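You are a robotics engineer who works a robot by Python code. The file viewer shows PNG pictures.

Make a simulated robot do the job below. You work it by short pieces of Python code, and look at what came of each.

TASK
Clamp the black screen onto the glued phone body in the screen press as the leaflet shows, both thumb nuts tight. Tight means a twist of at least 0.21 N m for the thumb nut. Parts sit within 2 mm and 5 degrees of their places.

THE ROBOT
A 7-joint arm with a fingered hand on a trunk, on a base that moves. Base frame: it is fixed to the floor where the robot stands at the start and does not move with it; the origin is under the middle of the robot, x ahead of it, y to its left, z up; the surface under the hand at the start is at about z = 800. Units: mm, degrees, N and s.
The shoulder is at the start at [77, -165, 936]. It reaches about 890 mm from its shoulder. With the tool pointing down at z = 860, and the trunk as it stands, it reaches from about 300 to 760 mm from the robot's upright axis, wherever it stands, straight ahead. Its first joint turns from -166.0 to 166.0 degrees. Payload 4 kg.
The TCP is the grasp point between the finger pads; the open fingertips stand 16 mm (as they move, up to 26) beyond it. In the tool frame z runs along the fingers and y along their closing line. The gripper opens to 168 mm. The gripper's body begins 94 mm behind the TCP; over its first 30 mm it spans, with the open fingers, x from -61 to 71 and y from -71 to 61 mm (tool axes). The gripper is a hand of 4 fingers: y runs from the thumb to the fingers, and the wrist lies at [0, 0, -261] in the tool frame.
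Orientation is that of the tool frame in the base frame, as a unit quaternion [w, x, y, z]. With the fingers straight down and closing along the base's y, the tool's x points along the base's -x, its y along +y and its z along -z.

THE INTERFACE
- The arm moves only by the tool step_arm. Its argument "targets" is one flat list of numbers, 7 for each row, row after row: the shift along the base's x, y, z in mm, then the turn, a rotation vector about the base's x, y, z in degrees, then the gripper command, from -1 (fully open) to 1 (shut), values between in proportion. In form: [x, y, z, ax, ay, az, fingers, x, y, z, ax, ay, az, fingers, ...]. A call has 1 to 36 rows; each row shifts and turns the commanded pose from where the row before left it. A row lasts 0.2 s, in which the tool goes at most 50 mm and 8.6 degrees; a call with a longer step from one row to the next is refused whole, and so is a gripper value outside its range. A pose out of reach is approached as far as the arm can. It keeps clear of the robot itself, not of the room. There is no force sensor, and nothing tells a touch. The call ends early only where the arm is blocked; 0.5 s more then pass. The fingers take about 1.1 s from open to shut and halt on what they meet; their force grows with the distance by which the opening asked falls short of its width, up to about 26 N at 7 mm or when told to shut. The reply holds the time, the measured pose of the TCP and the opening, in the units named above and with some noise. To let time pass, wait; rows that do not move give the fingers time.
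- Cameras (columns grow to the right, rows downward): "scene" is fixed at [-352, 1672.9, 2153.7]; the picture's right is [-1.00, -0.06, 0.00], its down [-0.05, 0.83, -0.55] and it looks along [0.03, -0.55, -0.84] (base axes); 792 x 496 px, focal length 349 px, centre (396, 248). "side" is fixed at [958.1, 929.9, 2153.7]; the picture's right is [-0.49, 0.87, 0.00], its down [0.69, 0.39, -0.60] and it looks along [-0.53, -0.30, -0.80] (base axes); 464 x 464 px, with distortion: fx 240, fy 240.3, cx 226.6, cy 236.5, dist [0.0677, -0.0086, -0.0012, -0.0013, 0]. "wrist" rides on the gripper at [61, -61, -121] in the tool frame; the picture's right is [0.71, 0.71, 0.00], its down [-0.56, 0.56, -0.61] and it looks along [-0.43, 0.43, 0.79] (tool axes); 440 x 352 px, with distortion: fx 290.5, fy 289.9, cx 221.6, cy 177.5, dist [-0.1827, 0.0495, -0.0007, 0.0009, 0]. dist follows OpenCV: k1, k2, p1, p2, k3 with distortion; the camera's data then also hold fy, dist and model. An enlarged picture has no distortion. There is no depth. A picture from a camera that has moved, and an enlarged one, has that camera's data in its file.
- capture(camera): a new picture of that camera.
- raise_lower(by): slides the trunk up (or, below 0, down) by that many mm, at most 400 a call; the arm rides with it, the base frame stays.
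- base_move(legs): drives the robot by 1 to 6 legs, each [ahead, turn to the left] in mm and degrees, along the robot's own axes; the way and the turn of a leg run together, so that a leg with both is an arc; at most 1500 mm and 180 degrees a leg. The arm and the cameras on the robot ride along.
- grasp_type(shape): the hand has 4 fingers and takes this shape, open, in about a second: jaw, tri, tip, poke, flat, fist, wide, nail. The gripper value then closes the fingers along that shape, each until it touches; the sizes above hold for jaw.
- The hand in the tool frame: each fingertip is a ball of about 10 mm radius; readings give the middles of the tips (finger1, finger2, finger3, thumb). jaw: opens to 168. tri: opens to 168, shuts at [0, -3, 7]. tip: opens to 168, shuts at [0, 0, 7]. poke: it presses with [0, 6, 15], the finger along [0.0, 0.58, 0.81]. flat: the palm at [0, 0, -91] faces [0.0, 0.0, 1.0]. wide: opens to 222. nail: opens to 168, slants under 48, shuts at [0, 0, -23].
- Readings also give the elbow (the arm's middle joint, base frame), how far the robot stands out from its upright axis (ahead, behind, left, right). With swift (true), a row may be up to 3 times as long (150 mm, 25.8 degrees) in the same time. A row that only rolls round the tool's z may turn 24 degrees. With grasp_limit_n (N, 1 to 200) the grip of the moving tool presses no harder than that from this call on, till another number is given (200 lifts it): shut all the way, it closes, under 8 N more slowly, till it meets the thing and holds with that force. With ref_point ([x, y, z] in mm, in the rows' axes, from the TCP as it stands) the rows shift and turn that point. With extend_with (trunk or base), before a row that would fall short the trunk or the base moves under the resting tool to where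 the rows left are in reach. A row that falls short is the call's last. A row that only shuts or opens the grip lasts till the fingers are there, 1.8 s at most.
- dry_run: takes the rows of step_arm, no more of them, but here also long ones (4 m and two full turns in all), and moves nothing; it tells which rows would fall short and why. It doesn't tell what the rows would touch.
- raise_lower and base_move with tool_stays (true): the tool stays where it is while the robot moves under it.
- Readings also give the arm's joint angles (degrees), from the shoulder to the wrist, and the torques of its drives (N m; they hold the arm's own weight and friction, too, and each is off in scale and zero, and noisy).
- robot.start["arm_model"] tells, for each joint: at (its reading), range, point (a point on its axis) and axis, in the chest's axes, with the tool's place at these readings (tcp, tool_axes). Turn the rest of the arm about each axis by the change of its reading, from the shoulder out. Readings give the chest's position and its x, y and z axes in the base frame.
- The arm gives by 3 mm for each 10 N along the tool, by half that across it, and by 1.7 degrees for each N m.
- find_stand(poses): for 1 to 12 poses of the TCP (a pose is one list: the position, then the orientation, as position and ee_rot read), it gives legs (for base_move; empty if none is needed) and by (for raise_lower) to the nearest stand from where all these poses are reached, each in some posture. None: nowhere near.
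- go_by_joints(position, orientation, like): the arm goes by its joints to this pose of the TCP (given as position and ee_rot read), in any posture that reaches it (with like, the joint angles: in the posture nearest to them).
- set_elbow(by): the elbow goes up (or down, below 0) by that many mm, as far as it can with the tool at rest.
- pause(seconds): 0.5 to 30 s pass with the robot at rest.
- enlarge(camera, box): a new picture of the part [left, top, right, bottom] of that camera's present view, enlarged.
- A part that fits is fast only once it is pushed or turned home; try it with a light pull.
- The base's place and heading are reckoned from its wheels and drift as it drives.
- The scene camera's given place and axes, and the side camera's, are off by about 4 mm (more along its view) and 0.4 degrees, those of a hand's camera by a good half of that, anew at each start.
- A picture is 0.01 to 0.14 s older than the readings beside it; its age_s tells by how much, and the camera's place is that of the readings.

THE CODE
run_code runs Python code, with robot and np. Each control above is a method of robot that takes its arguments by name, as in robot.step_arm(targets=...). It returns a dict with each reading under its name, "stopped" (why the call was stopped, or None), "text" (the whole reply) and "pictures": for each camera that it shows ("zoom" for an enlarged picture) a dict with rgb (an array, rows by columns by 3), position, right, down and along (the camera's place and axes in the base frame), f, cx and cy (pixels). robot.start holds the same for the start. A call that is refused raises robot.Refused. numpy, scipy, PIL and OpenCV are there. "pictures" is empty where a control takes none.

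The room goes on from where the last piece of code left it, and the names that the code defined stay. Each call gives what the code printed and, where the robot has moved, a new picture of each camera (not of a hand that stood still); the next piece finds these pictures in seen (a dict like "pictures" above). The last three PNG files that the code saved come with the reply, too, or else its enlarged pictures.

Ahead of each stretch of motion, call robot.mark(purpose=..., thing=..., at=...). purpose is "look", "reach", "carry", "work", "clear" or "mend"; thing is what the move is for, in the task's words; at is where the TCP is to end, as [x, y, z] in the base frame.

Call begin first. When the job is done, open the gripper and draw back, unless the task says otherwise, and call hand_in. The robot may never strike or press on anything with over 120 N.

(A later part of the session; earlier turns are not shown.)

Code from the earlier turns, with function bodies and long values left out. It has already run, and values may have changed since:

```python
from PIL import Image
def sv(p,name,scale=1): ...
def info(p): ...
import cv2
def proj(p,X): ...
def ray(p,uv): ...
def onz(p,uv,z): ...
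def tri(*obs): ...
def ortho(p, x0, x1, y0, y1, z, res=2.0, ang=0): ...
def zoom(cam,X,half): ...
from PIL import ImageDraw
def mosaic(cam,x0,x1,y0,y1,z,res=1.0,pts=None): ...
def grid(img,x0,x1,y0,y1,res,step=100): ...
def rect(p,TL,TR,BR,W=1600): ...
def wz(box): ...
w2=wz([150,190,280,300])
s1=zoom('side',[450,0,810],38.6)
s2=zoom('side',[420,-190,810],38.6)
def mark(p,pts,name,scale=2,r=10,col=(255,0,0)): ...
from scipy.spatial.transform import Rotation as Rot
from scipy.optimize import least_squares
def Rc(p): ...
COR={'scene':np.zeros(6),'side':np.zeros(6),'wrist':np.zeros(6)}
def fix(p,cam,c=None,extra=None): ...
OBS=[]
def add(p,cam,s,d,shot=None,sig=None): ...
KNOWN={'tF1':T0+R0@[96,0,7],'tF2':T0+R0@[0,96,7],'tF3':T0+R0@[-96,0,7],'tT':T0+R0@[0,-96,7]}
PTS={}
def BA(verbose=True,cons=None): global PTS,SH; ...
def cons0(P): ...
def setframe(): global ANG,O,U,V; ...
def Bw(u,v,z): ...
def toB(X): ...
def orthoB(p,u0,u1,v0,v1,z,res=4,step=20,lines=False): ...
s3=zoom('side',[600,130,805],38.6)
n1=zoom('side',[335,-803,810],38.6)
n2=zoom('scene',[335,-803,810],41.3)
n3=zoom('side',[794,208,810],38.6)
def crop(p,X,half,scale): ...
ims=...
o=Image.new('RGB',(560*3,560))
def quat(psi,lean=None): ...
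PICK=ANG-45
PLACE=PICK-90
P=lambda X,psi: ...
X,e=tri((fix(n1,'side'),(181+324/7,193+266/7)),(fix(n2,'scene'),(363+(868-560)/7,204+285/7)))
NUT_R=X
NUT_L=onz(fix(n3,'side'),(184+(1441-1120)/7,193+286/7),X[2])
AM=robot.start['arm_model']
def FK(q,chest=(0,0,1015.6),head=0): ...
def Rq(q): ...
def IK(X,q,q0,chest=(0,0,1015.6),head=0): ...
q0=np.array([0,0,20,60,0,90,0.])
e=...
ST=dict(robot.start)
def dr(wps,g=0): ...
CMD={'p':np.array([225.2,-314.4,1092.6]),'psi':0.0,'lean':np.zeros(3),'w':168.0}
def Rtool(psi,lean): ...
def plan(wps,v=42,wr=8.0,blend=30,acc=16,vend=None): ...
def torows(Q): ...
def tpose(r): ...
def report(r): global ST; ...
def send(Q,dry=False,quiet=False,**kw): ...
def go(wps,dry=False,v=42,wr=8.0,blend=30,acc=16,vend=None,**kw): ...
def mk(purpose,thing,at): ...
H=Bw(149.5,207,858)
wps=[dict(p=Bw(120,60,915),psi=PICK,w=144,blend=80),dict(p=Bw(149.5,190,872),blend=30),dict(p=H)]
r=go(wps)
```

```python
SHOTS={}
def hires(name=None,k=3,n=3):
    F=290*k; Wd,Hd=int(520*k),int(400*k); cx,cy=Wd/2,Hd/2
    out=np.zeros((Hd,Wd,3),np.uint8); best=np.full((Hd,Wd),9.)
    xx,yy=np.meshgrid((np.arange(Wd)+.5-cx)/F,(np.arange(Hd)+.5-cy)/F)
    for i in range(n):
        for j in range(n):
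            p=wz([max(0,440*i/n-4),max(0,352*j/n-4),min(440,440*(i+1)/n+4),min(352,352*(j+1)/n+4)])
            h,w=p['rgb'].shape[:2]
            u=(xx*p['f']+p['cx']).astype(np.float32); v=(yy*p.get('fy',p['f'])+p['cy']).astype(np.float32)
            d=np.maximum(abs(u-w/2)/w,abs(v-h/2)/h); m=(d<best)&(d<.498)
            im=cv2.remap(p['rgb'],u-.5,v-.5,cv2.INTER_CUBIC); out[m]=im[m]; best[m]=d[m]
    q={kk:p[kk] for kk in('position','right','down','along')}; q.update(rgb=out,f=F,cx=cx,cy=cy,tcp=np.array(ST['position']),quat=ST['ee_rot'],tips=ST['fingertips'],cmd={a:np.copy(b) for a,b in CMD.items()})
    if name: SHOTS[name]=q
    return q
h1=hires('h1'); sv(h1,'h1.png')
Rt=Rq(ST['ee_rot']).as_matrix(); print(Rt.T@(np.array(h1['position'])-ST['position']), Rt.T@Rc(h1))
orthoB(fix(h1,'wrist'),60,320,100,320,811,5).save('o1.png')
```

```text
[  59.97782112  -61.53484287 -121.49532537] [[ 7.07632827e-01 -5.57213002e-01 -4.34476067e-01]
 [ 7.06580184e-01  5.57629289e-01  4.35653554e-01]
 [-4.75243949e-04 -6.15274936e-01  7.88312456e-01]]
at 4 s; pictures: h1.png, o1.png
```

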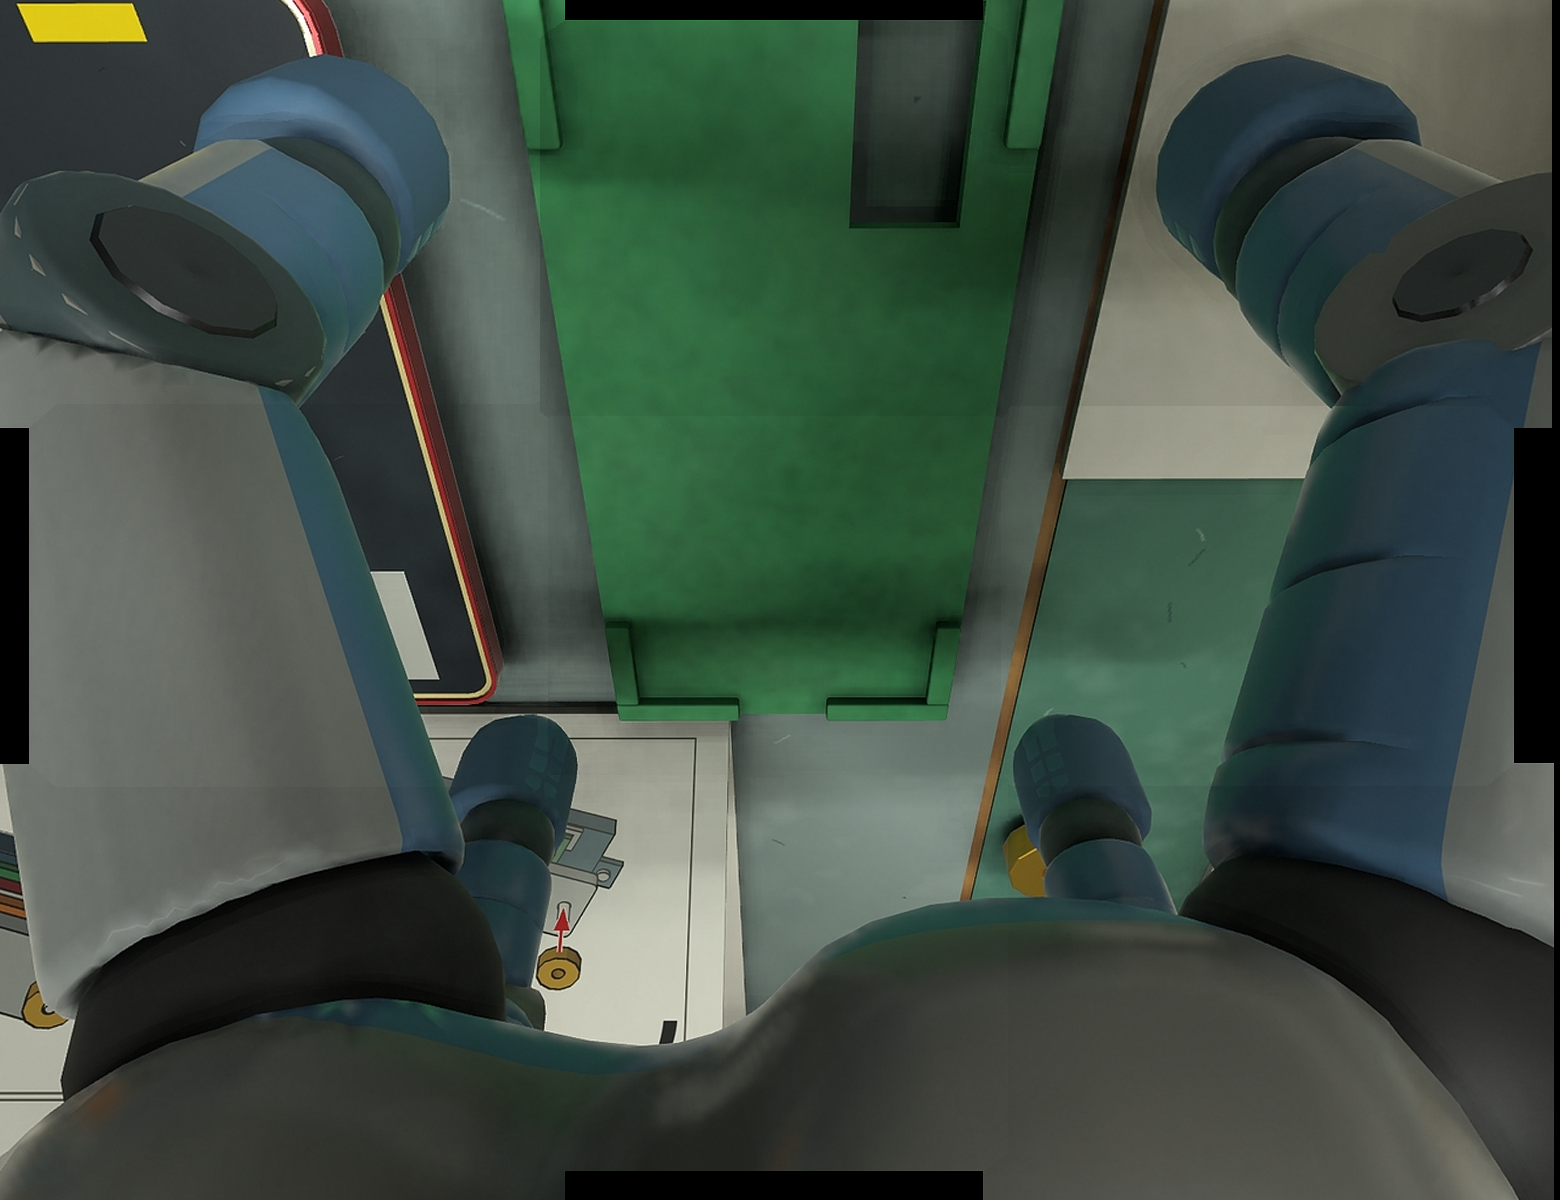

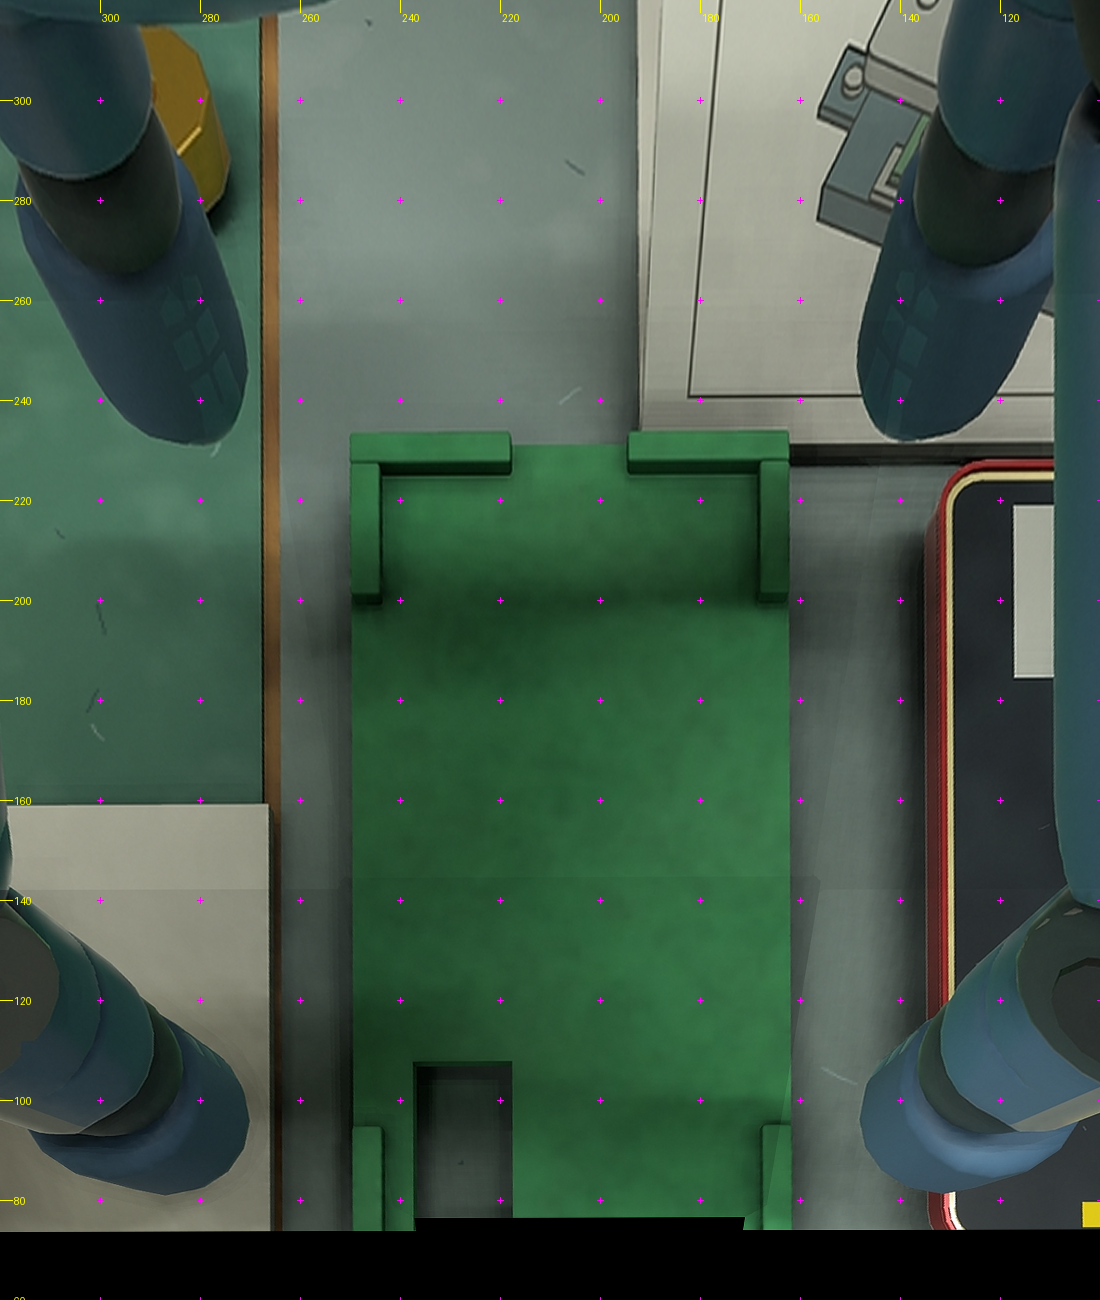

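```python
def crops(items,name,half=30,scale=6,cols=4):
    n=len(items); S=2*half*scale; o=Image.new('RGB',(S*min(cols,n),S*((n+cols-1)//cols)))
    for i,(p,uv,lab) in enumerate(items):
        u0,v0=int(round(uv[0]))-half,int(round(uv[1]))-half
        im=Image.fromarray(p['rgb']).crop((u0,v0,u0+2*half,v0+2*half)).resize((S,S),Image.BICUBIC); d=ImageDraw.Draw(im)
        x,y=(uv[0]-u0)*scale,(uv[1]-v0)*scale
        for a,b in[((-14,0),(-5,0)),((5,0),(14,0)),((0,-14),(0,-5)),((0,5),(0,14))]: d.line([(x+a[0],y+a[1]),(x+b[0],y+b[1])],fill=(255,0,255))
        d.text((3,3),f'{lab} {uv[0]:.1f},{uv[1]:.1f}',fill=(255,255,0)); o.paste(im,(S*(i%cols),S*(i//cols)))
    o.save(name)
add(h1,'wrist',1,dict(sq2=(404.5,572),sq3=(438.5,679.5),ytB=(82.5,23),kSt=(1066,479.5),nFR=(618.5,720),nFL=(947,719.5),nNR=(544,149)),shot=1,sig=1.0)
q=fix(s3,'side')
def px(p,cam,u,v,z): return proj(fix(p,cam),Bw(u,v,z))[0]
add(s3,'side',1,dict(kSt=px(s3,'side',166,272.5,806),nFR=px(s3,'side',232.3,157.6,806),nFL=px(s3,'side',232.3,245,806)))
add(w2,'wrist',1,dict(nFR=px(w2,'wrist',233.5,169.5,811)),shot=0)
# mirror symmetry of the fingers about the camera's plane
def symm(C,h,pairs):
    q=fix(h,'wrist',C); q0=h; out=[]
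    Rm=Rc(h); rt=Rm[:,0]
    for (a,b,depth) in pairs:
        A=[];
        for uv in(a,b):
            o,d=ray(q,uv); A.append(o+d*depth/(d@q['along']))
        out.append(((A[0]+A[1])/2-h['position'])@rt)
    return np.array(out)
PAIRS=[((450,178),(1157,178),114),((577,765),(1013,765),193)]
print(symm(COR['wrist'],h1,PAIRS))
BA(cons=cons0)
print(symm(COR['wrist'],h1,PAIRS))
setframe(); print(O,ANG)
for k in PTS: print(k,toB(PTS[k]).round(1))
print('mount by cmd',Rtool(CMD['psi'],CMD['lean']).as_matrix().T@(np.array(h1['position'])-CMD['p']))
Rt=Rq(ST['ee_rot']).as_matrix()
mark(fix(h1,'wrist'),[ST['position']+Rt@np.array(t) for t in ST['fingertips']],'hw.png',1)
hs1=zoom('side',CMD['p'],38.6); mark(fix(hs1,'side'),[ST['position']+Rt@np.array(t) for t in ST['fingertips']],'hs.png',3)
```

```text
[1.79935217 1.94455007]
rms 0.5197696272285123
scene [ 0.92 -0.09 -3.72 -0.16 -0.26  0.09]
side [0.99 1.84 0.73 0.08 0.16 0.01]
wrist [-1.22 -0.9   3.03  0.09 -0.06  0.04]
shot 0 [-0.   -0.04 -0.08 -0.01  0.01  0.01]
shot 1 [ 0.01 -0.03  0.04 -0.   -0.01 -0.01]
[1.77828965 1.87386927]
[405.71943904  52.68052183   0.        ] -21.426043817704247
bLF [ 49.4 114.6 810.8]
bLN [-52.  113.8 810.8]
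bRF [  50.6 -113.8  810.8]
bRN [ -50.2 -114.9  810.8]
holeF [ 181.5 -290.1  807.9]
holeN [ -16.9 -289.5  807.9]
kSt [165.6 270.4 801.5]
kTR [ 124.6  269.8 1062.8]
nFL [232.  249.2 812.9]
nFR [231.2 162.3 814.2]
scrL [-5.000e-01  1.270e+02  8.044e+02]
scrR [  -0.  -128.1  804.4]
sq1 [183.7  73.8 813.3]
sq2 [183.8 117.3 812.8]
sq3 [217.6 117.3 813. ]
sq4 [217.1  73.5 813.2]
studL [ -0.   98.7 855.6]
studR [  0.  -98.7 855.6]
w1 [  25.6 -242.7  806. ]
w2 [  25.5 -208.   806. ]
w3 [ 175.  -206.2  806. ]
w4 [ 175.7 -242.2  806. ]
ytB [ 77.2  95.1 813.2]
ytS [ 77.6  -7.8 808.5]
tF1 [-123.5 -443.6 1085.3]
tF2 [ -69.2 -319.1 1085.3]
tF3 [  55.2 -373.4 1085.3]
tT [ 9.0000e-01 -4.9790e+02  1.0853e+03]
mount by cmd [  60.35354922  -61.08440125 -121.5       ]
at 4 s; pictures: hw.png, hs.png
```

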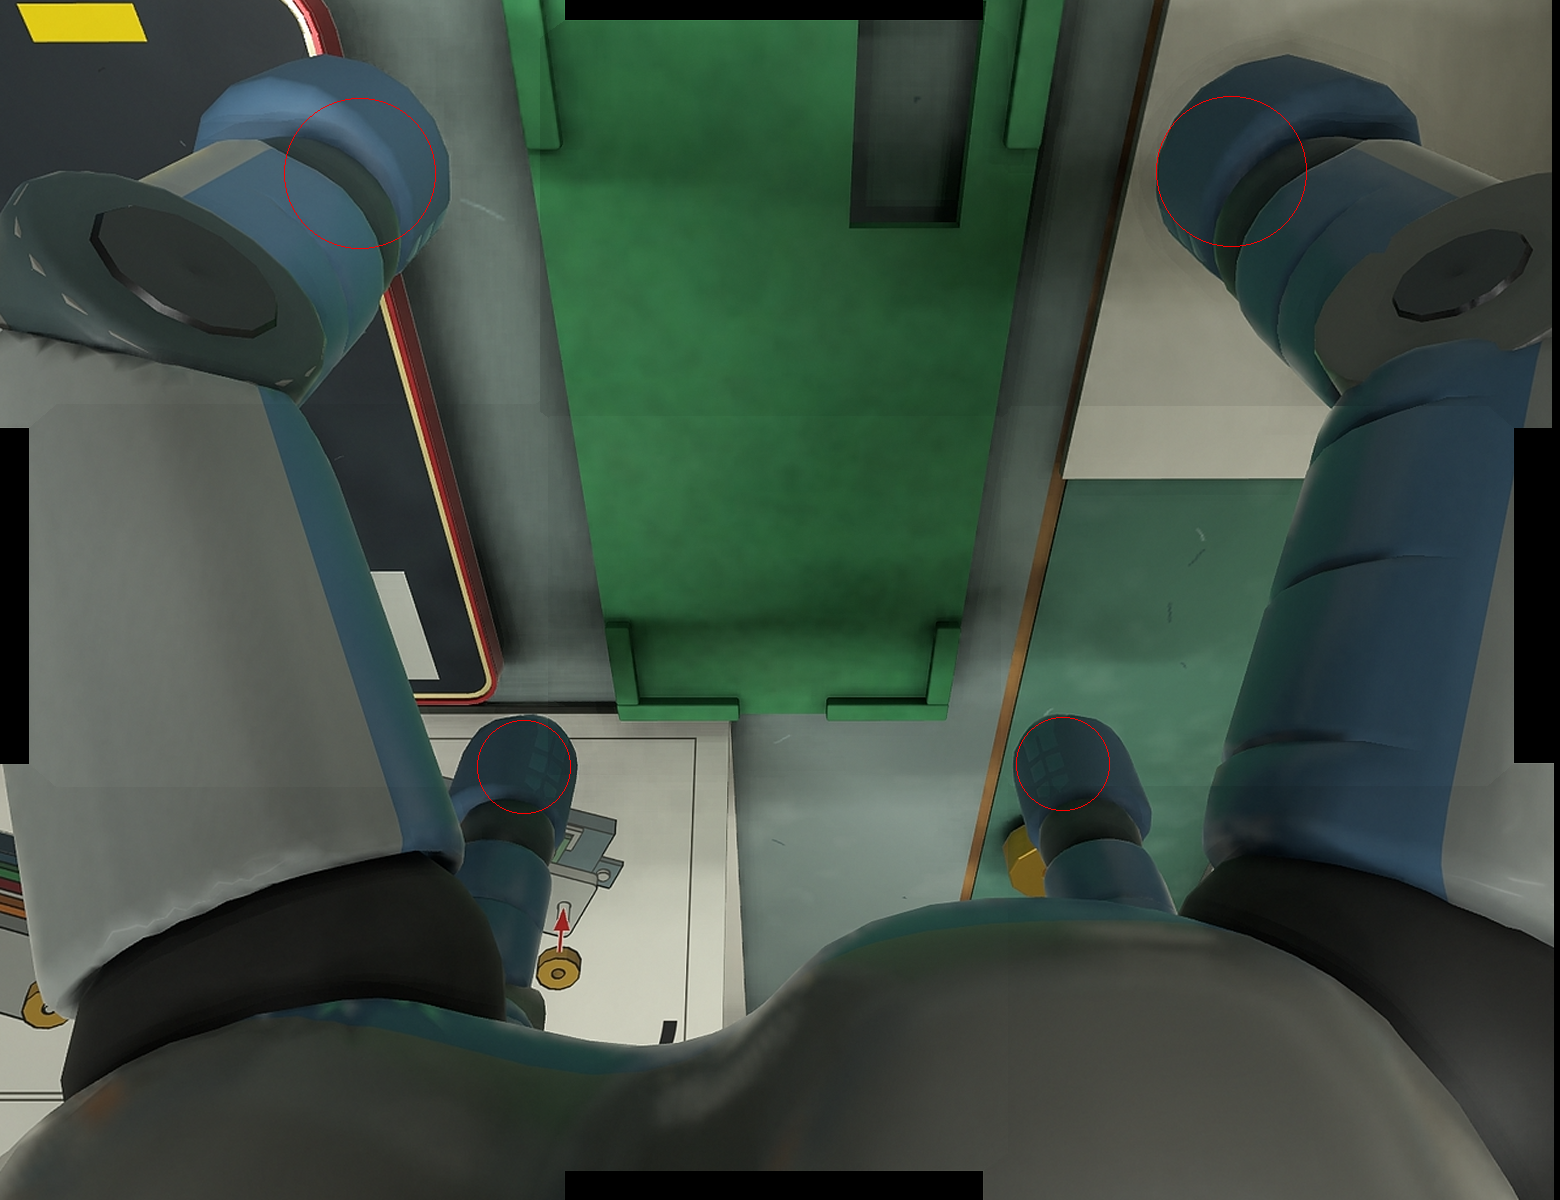

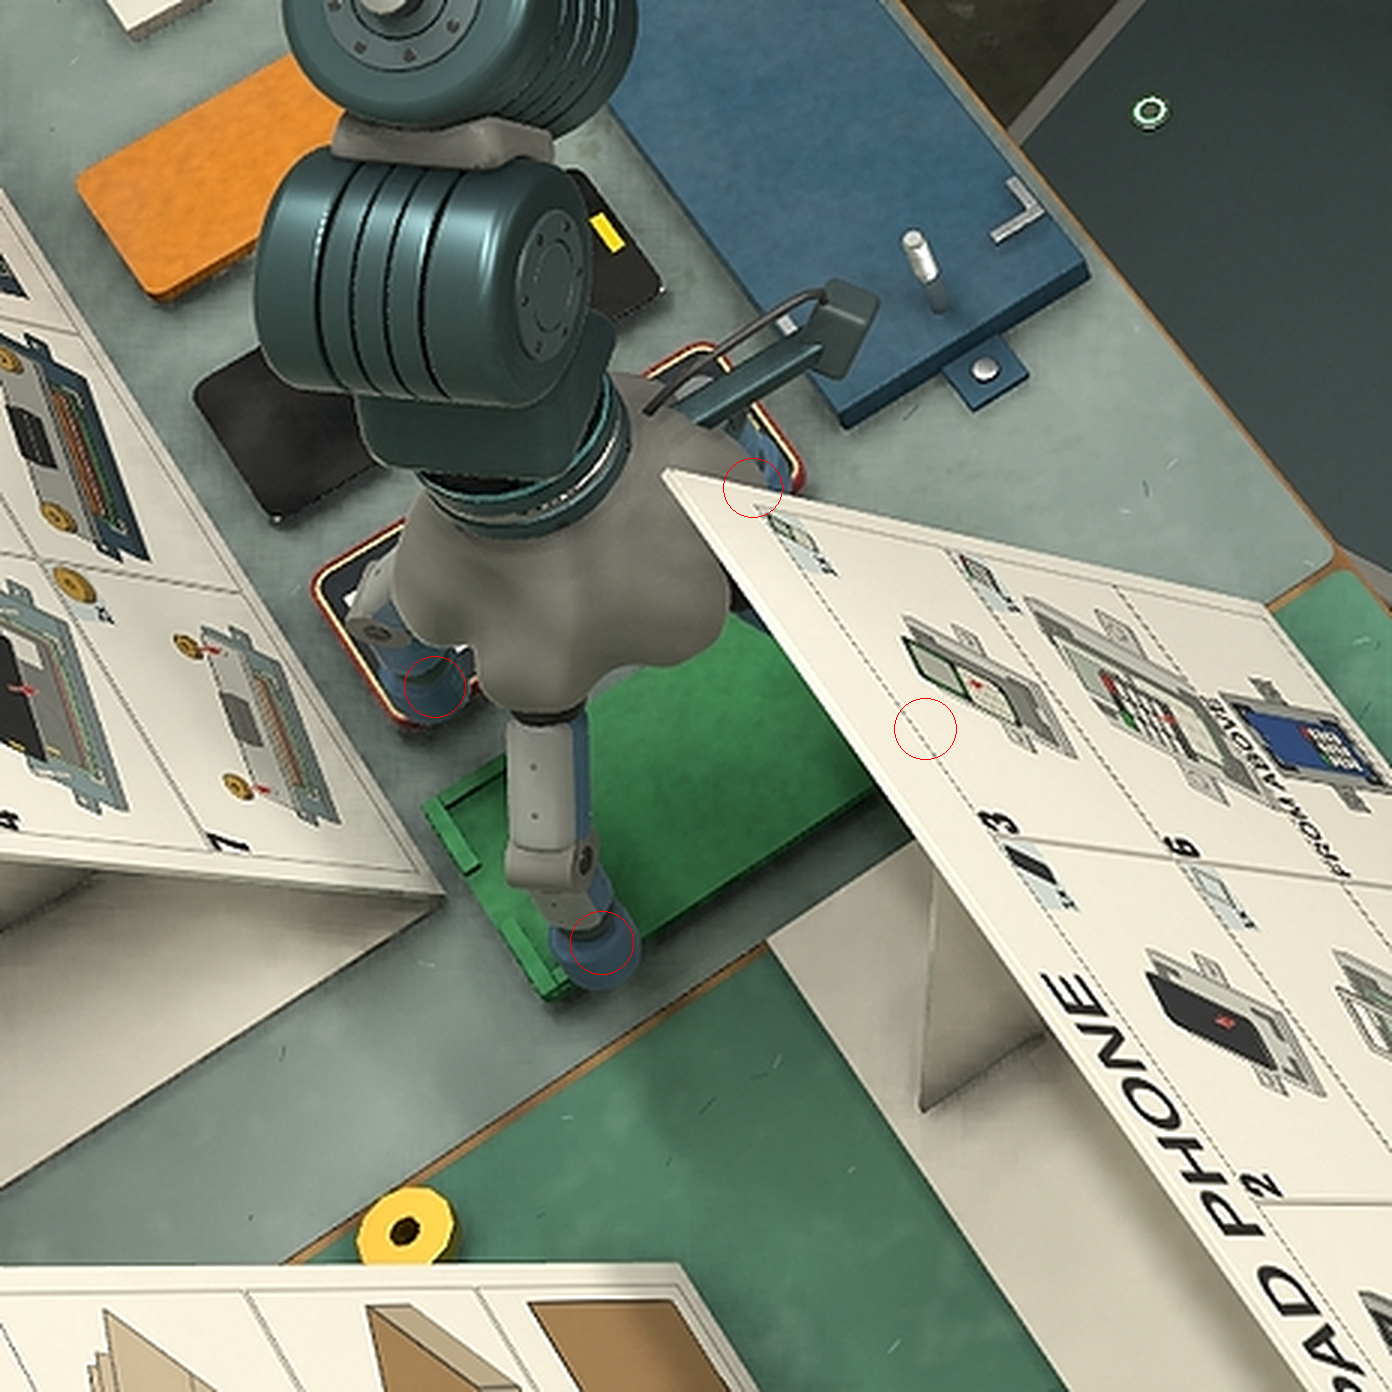

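```python
EXTRA=[lambda C,P: symm(C['wrist'],h1,PAIRS)/0.12]
def BA(verbose=True,cons=cons0):
    global PTS,SH
    names=sorted({o[2] for o in OBS if o[2] not in KNOWN and len({(x[1],x[4]) for x in OBS if x[2]==o[2]})>=2})
    shots=sorted({o[4] for o in OBS if o[4] is not None})
    X0=[PTS[n] if n in PTS else tri(*[(fix(o[0],o[1]),o[3]) for o in OBS if o[2]==n])[0] for n in names]
    x0=np.r_[COR['scene'],COR['side'],COR['wrist'],np.zeros(6*len(shots)),np.ravel(X0)]
    ob=[o for o in OBS if o[2] in names or o[2] in KNOWN]
    groups={}
    for o in ob: groups.setdefault(id(o[0]),[]).append(o)
    def un(x):
        C={'scene':x[:6],'side':x[6:12],'wrist':x[12:18]}
        S={s:x[18+6*i:24+6*i] for i,s in enumerate(shots)}
        P=dict(zip(names,x[18+6*len(shots):].reshape(-1,3))); P.update(KNOWN); return C,S,P
    def f(x):
        C,S,P=un(x); r=[]
        for g in groups.values():
            o=g[0]; q=fix(o[0],o[1],C[o[1]],S.get(o[4]))
            r.append(((proj(q,[P[k[2]] for k in g])-np.array([k[3] for k in g]))/np.array([k[5] for k in g])[:,None]).ravel())
        r+= [C['scene']/[3,3,6,.3,.3,.3],C['side']/[3,3,6,.3,.3,.3],C['wrist']/[2,2,3,.25,.25,.25]]
        r+= [S[s]/[.3,.3,.3,.05,.05,.05] for s in shots]
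        r.append(cons(P)); r+=[e(C,P) for e in EXTRA]
        return np.concatenate(r)
    s=least_squares(f,x0,loss='soft_l1',f_scale=2)
    C,SH,P=un(s.x); COR.update(C); PTS=P
    if verbose:
        print('rms',np.sqrt(np.mean(s.fun**2)))
        for k in C: print(k,C[k].round(2))
        for k in SH: print('shot',k,SH[k].round(2))
        i=0
        for g in groups.values():
            for o in g:
                e=s.fun[i:i+2]; i+=2
                if np.linalg.norm(e)>2.5: print('  res',o[1],o[4],o[2],e.round(1))
BA(); setframe(); print(O,ANG,symm(COR['wrist'],h1,PAIRS))
for k in ['bLF','bRN','studL','kSt','nFL','nFR','w1','sq2','ytB','ytS','holeN']: print(k,toB(PTS[k]).round(1))
q=fix(h1,'wrist')
for n,uv,z in [('far R',(618.5,720),813.3),('far L',(947,719.5),813.3),('nearwall R',(527,149),813.3),('nearwall L',(1039,148),813.3),('farwall R',(606,628),813.3),('farwall L',(961,627),813.3)]: print(n,toB(onz(q,uv,z)).round(1))
print('hand',toB(CMD['p']))
```

```text
rms 0.5346775496258332
scene [ 0.02 -0.93  0.44 -0.12 -0.25  0.08]
side [0.95 1.49 4.09 0.08 0.1  0.03]
wrist [-3.32 -0.99  3.39  0.14  0.04  0.11]
shot 0 [-0.15 -0.01 -0.08 -0.01  0.02  0.04]
shot 1 [ 0.12 -0.01  0.04 -0.   -0.02 -0.  ]
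[405.65594814  51.45755079   0.        ] -21.34944524990941 [-0.05171104  0.08445392]
bLF [ 49.4 114.4 810.6]
bRN [ -50.3 -114.7  810.7]
studL [  0.   98.6 855.4]
kSt [165.7 269.7 801.2]
nFL [232.  248.4 812.6]
nFR [231.  161.5 813.8]
w1 [  25.4 -242.6  805.9]
sq2 [183.6 116.8 812.5]
ytB [ 77.1  94.8 813. ]
ytS [ 77.5  -8.  808.3]
holeN [ -17.1 -289.2  807.8]
far R [231.2 161.2 813.3]
far L [231.  248.2 813.3]
nearwall R [ 94.7 161.2 813.3]
nearwall L [ 94.5 247.7 813.3]
farwall R [199.6 161.8 813.3]
farwall L [199.3 247.9 813.3]
hand [149.66552434 207.53720549 858.        ]
at 4 s; pictures: none, as the robot has not moved
```

```python
PICK=ANG-45; PLACE=PICK-90
G=Bw(147.1,204.7,820.3)
mk('reach','green nest',G)
r=go([dict(p=Bw(147.1,204.7,838),psi=PICK,w=141,blend=8),dict(p=G)],v=20,vend=6)
def grip(w,n=1,**kw):
    Q=np.array([np.r_[CMD['p'],CMD['psi'],CMD['lean'],w]]*(n+1)); return send(Q,**kw)
h2=hires('h2'); sv(h2,'h2.png')
```

```text
t 5.5 stop None | B [146.9 205.  821.3] err [-0.2  0.3  1. ] psi -66.17 / -66.35 lean [0. 0. 0.] w 140.8
  q [-5.5, -18.4, 32.9, 92.0, 0.0, 55.0, 0.1] tau [0.39, -0.01, -14.91, -5.48, 0.01, 0.03, -0.02] chest [0.3, 0.9, 1015.8]
  tips [[79.5, -0.1, 6.7], [0.5, 79.2, 7.0], [-79.7, 0.4, 7.6], [0.6, -80.0, 7.1]]
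at 6 s; pictures: scene, wrist, side, h2.png
```

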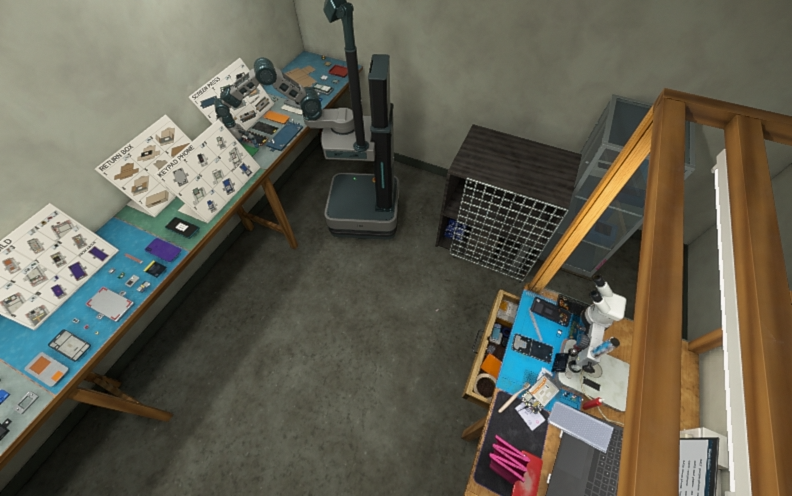

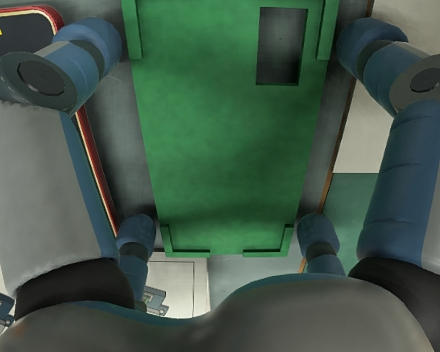

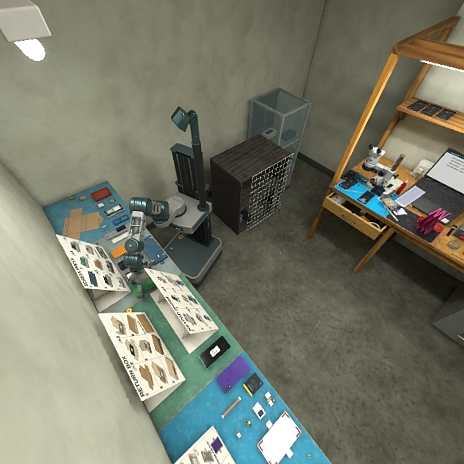

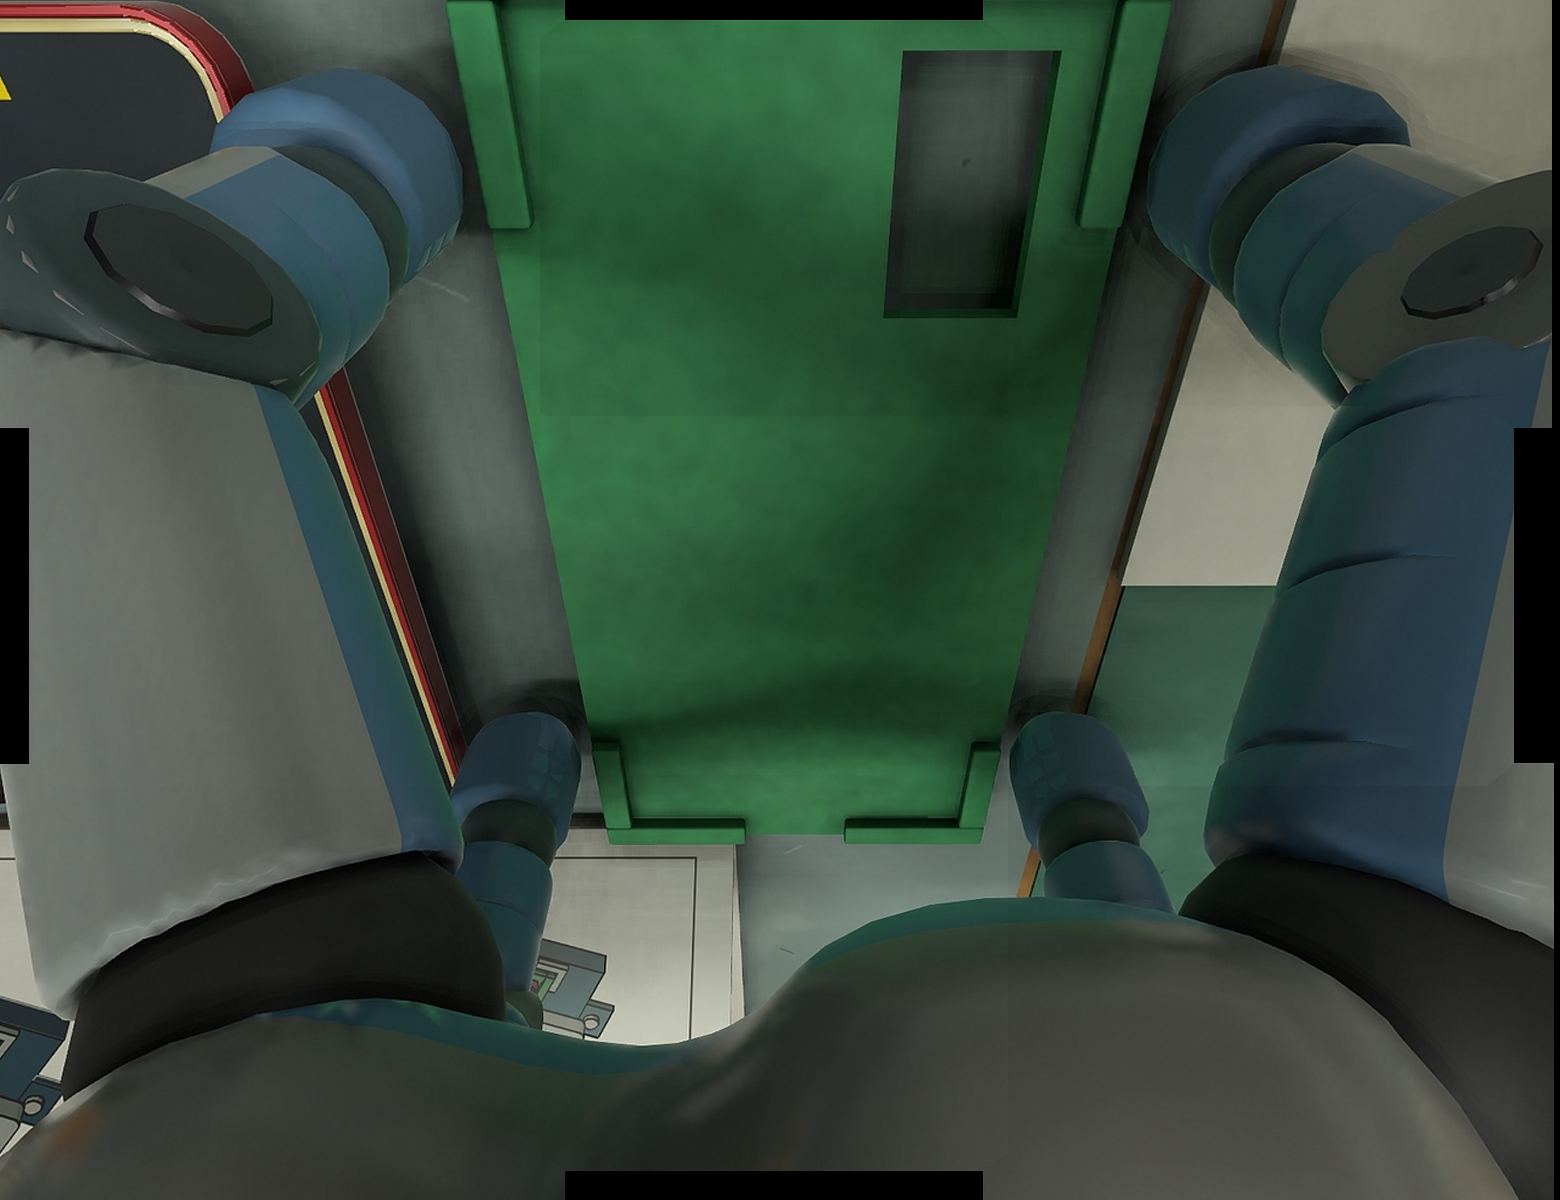

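```python
add(h1,'wrist',1,dict(nw1=(850,227.5),nw2=(960,227.5),nWR=(527,149),nWL=(1039,148),spk=(917,99),lfc=(695.5,738.5)),shot=1,sig=1.0)
add(h2,'wrist',1,dict(nw1=(883.5,318),nw2=(1018,318),nWR=(490,227.5),nWL=(1119,227),spk=(966,162),kSt=(1122,586),nFR=(608.5,843),nFL=(982,842.5),lfc=(695.5,857.5)),shot=2,sig=1.0)
BA()
for k in ['nw1','nw2','nWR','nWL','nFR','nFL','spk','kSt','w1','bLF']: print(k,toB(PTS[k]).round(1))
print('mount by cmd',Rtool(CMD['psi'],CMD['lean']).as_matrix().T@(np.array(h2['position'])-CMD['p']))
r=grip(0,grasp_limit_n=10)
h3=hires('h3'); sv(h3,'h3.png')
```

```text
rms 0.5190018463303767
scene [-0.   -0.86  0.05 -0.13 -0.25  0.08]
side [0.9  1.49 3.9  0.07 0.1  0.03]
wrist [-3.35 -0.93  3.25  0.14  0.05  0.12]
shot 0 [-0.13 -0.02 -0.08 -0.01  0.02  0.03]
shot 1 [ 0.22  0.12  0.06  0.01 -0.03 -0.02]
shot 2 [-0.1  -0.14 -0.02 -0.01  0.01  0.02]
nw1 [107.4 216.6 813.8]
nw2 [107.2 236.1 814.6]
nWR [ 95.  161.3 812.6]
nWL [ 94.4 247.4 815.6]
nFR [231.  161.6 813.8]
nFL [231.9 248.7 813.1]
spk [ 89.1 228.4 801.6]
kSt [165.9 269.7 801.2]
w1 [  25.4 -242.5  805.9]
bLF [ 49.4 114.5 810.7]
mount by cmd [  60.91594404  -60.96747694 -122.4       ]
t 6.7 stop None | B [145.8 205.1 821.9] err [-1.3  0.4  1.6] psi -66.17 / -66.35 lean [0. 0. 0.] w 123.7
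  q [-5.5, -18.4, 32.9, 92.0, 0.0, 55.0, 0.1] tau [-0.01, -0.15, -14.31, -5.27, 0.12, -0.02, -0.04] chest [0.2, 0.9, 1015.9]
  tips [[71.7, 0.1, 6.5], [-0.2, 71.9, 8.2], [-71.1, -0.1, 6.9], [-0.3, -71.1, 7.2]]
at 7 s; pictures: scene, wrist, side, h3.png
```

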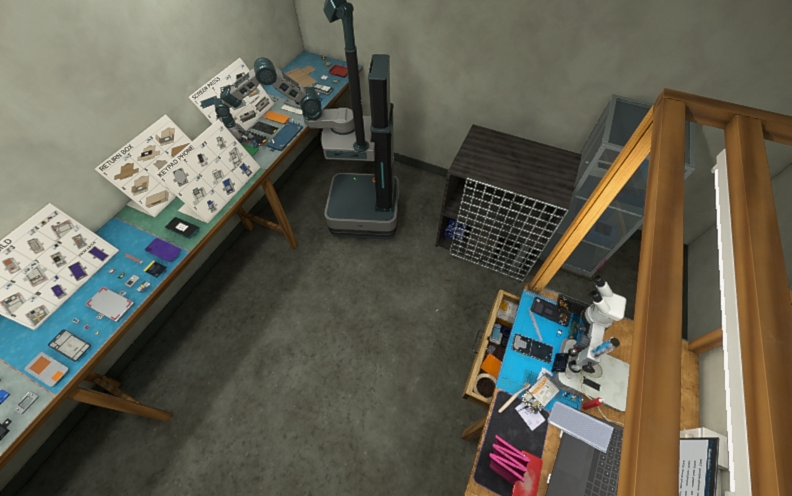

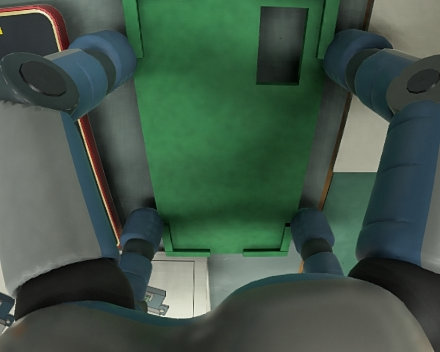

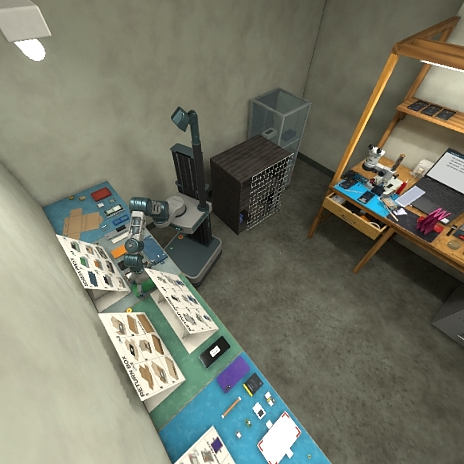

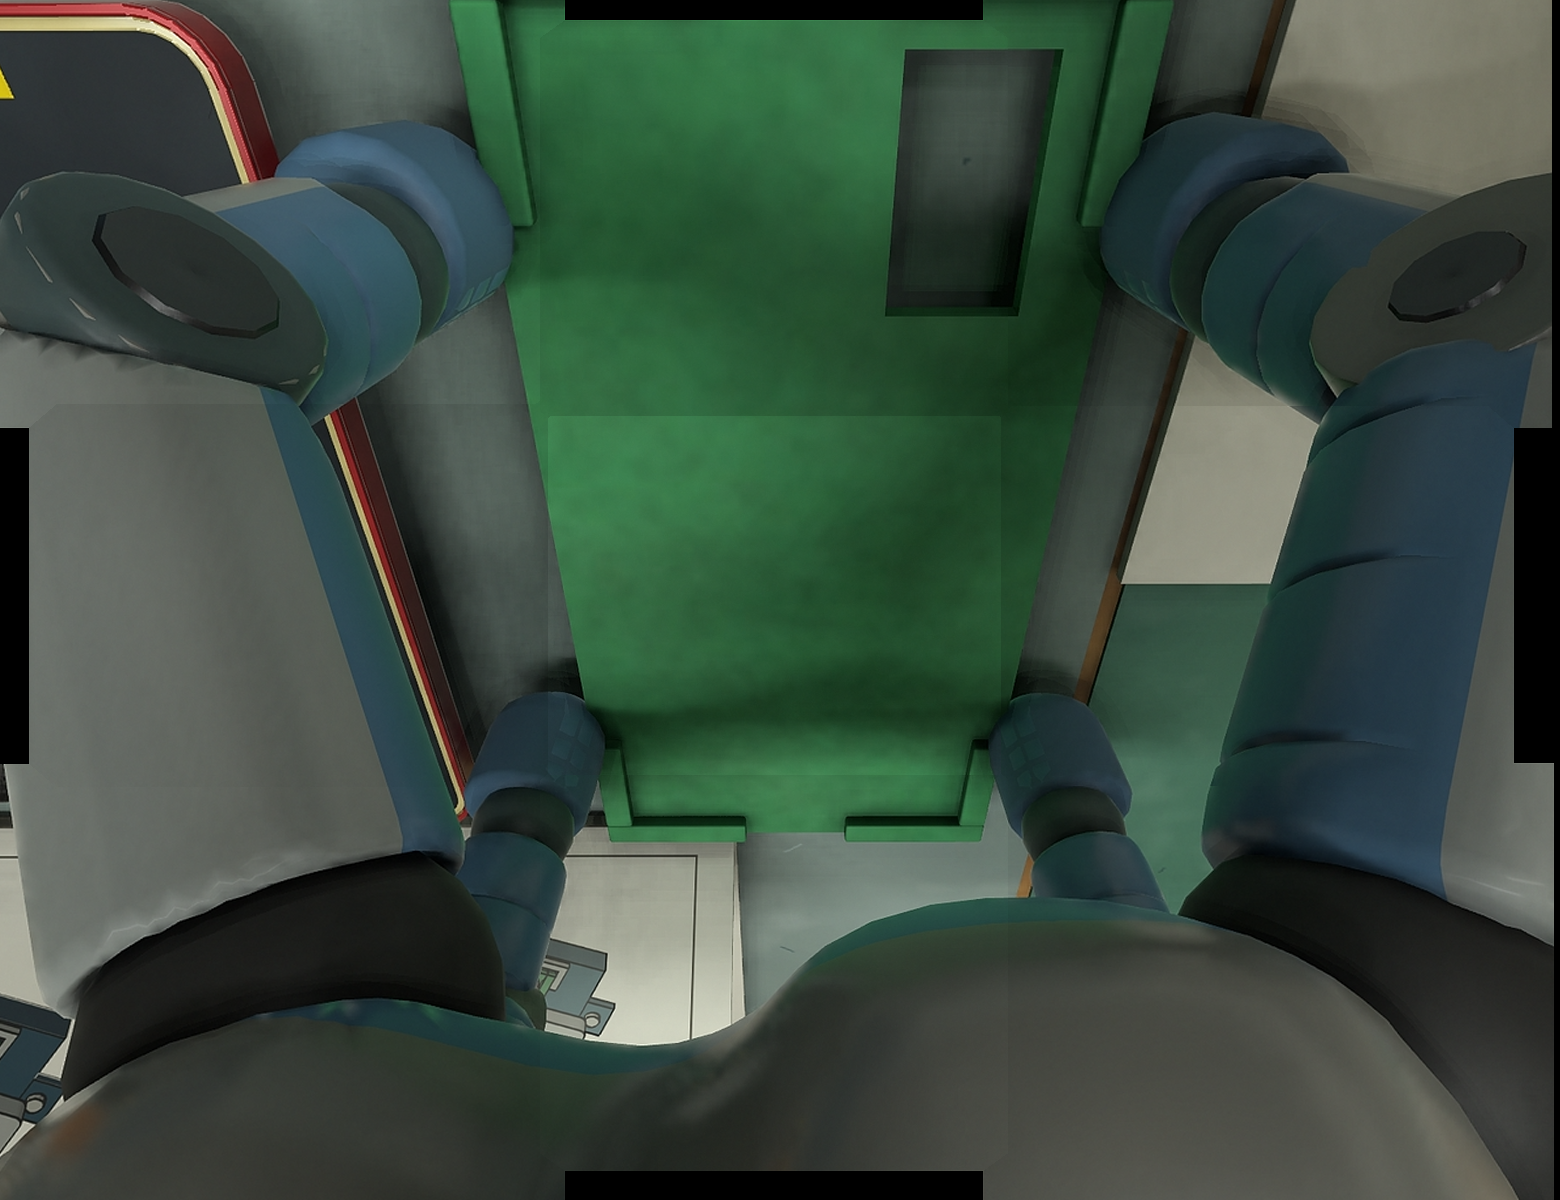

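```python
HOV=Bw(0,0,868)
mk('carry','green nest',HOV)
r=go([dict(p=Bw(147.1,204.7,842))],v=14,acc=6,vend=10)
h4=hires('h4'); sv(h4,'h4.png')
```

```text
t 7.8 stop None | B [146.1 205.9 842.8] err [-1.   1.2  0.8] psi -66.33 / -66.35 lean [-0.1   0.06  0.  ] w 123.3
  q [-5.6, -18.1, 30.7, 90.8, 0.0, 58.4, 0.1] tau [-0.44, 0.13, -14.59, -6.51, 0.05, 0.17, -0.01] chest [0.4, 1.0, 1015.8]
  tips [[71.7, 0.1, 6.5], [-0.2, 71.9, 8.2], [-69.7, -0.2, 7.0], [-0.3, -71.1, 7.2]]
at 8 s; pictures: scene, wrist, side, h4.png
```

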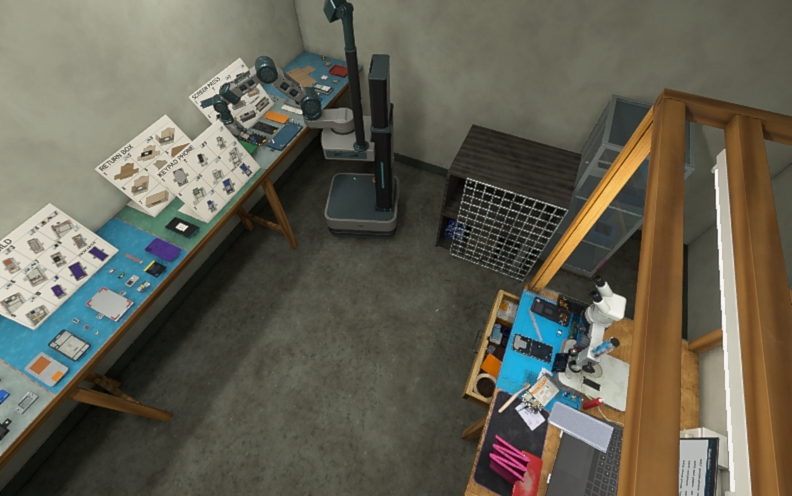

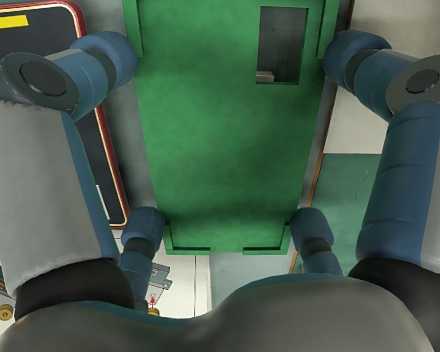

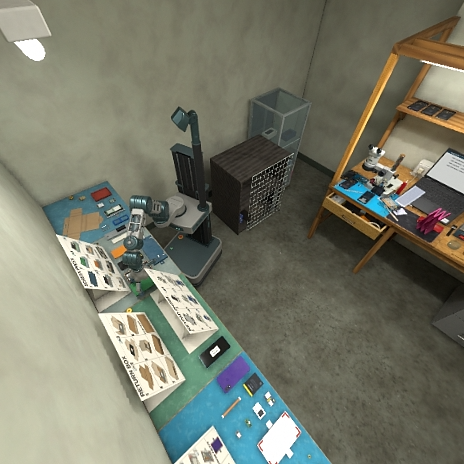

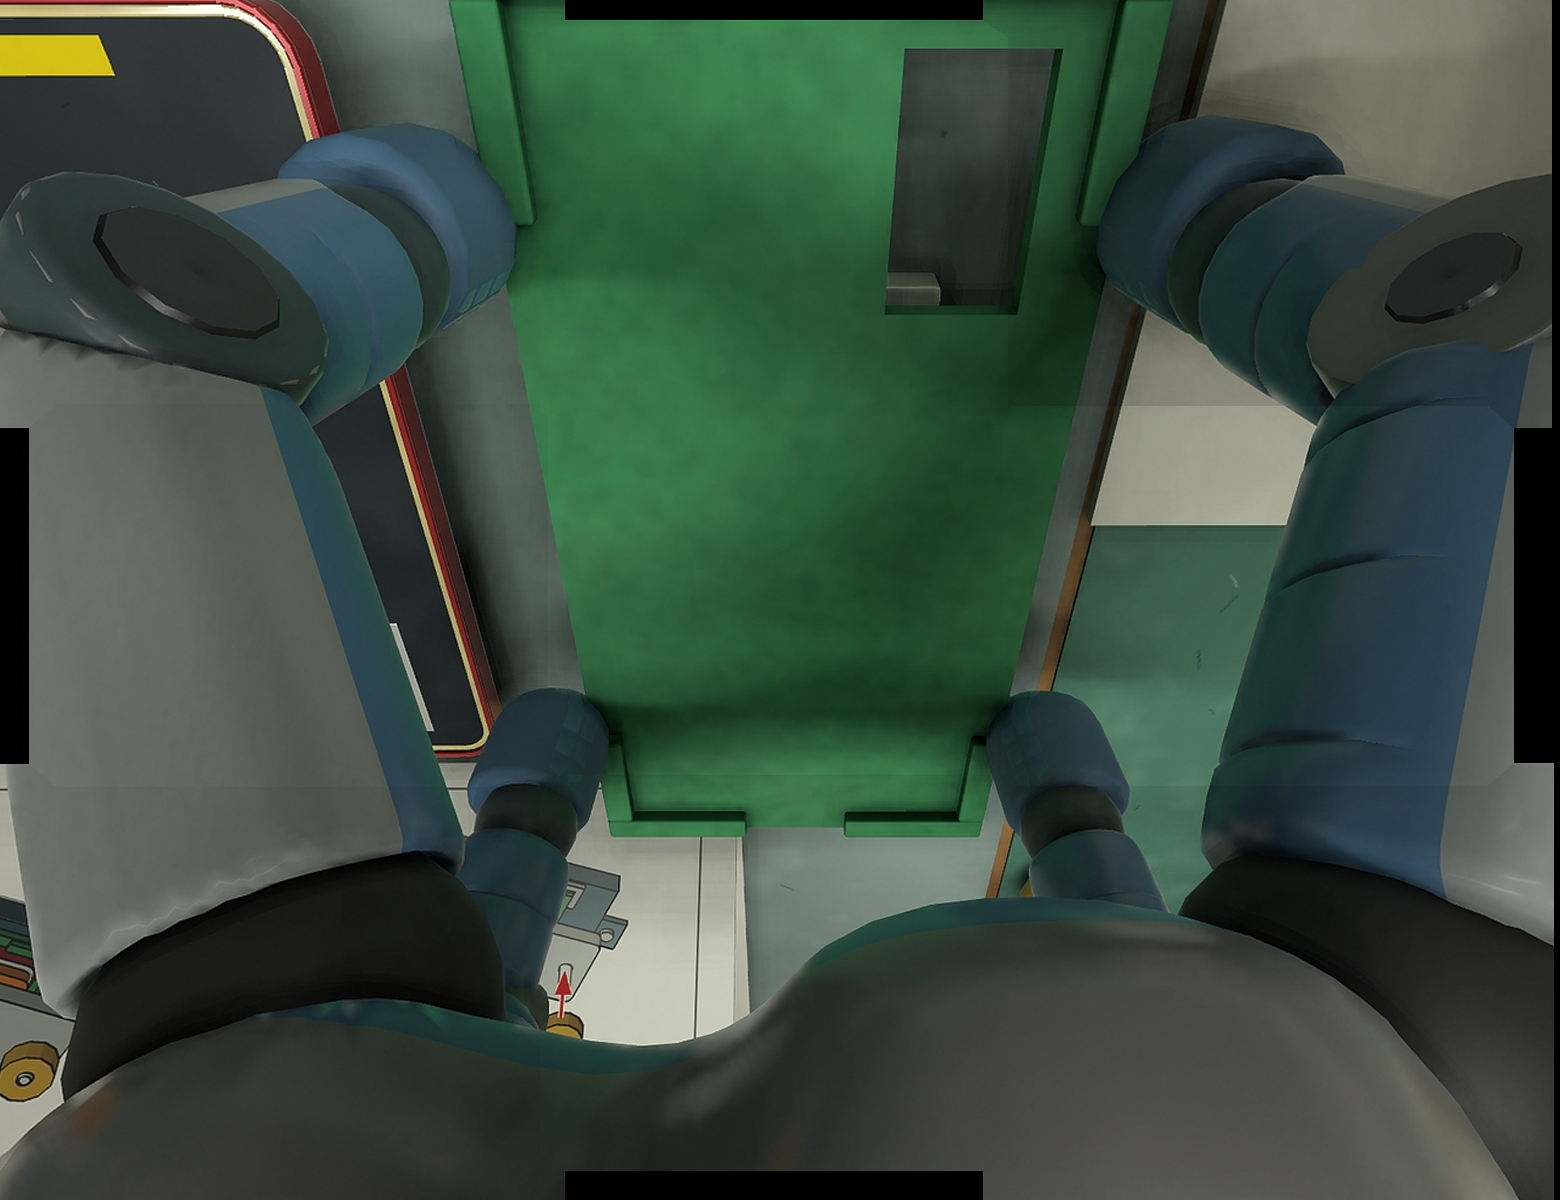

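```python
def shift(a,b,uv,half=25):
    u,v=int(uv[0]),int(uv[1]); g=lambda p:cv2.cvtColor(p['rgb'],cv2.COLOR_RGB2GRAY).astype(np.float32)
    A=g(a)[v-half:v+half,u-half:u+half]; m=14; Bq=g(b)[v-half-m:v+half+m,u-half-m:u+half+m]
    c=cv2.matchTemplate(Bq,A,cv2.TM_CCOEFF_NORMED); y,x=np.unravel_index(c.argmax(),c.shape)
    def sub(l,c0,r_): return 0.5*(l-r_)/(l-2*c0+r_)
    try: return np.round([x-m+sub(c[y,x-1],c[y,x],c[y,x+1]),y-m+sub(c[y-1,x],c[y,x],c[y+1,x])],2)
    except IndexError: return np.array([x-m,y-m])
r=robot.pause(seconds=1.0); report(r)
h5=hires('h5')
for uv in [(735,812),(855,812),(1050,60),(1010,310),(590,715),(500,230)]: print(uv,shift(h3,h4,uv,14),shift(h4,h5,uv,14))
```

```text
t 8.8 stop None | B [146.1 206.  842.7] err [-1.   1.3  0.7] psi -66.17 / -66.35 lean [-0.1   0.06 -0.  ] w 123.3
  q [-5.7, -18.2, 30.8, 90.8, 0.0, 58.4, 0.1] tau [0.0, -0.06, -14.68, -6.23, 0.02, 0.08, -0.04] chest [0.3, 0.9, 1015.8]
  tips [[71.7, 0.1, 6.5], [-0.2, 71.9, 8.2], [-69.7, -0.2, 7.0], [-0.3, -71.1, 7.2]]
(735, 812) [ 0.13 -4.69] [-0.04  0.01]
(855, 812) [-0.41 -4.62] [-0.   -0.01]
(1050, 60) [-0.03 -0.6 ] [-0.   -0.03]
(1010, 310) [-0.53 -1.15] [-0.04 -0.03]
(590, 715) [ 3.93 -6.02] [-0.04  0.06]
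(500, 230) [ 2.54 -1.83] [-0.26 -0.27]
at 9 s; pictures: scene, wrist, side, 151_zoom.png, 152_zoom.png, 153_zoom.png
```

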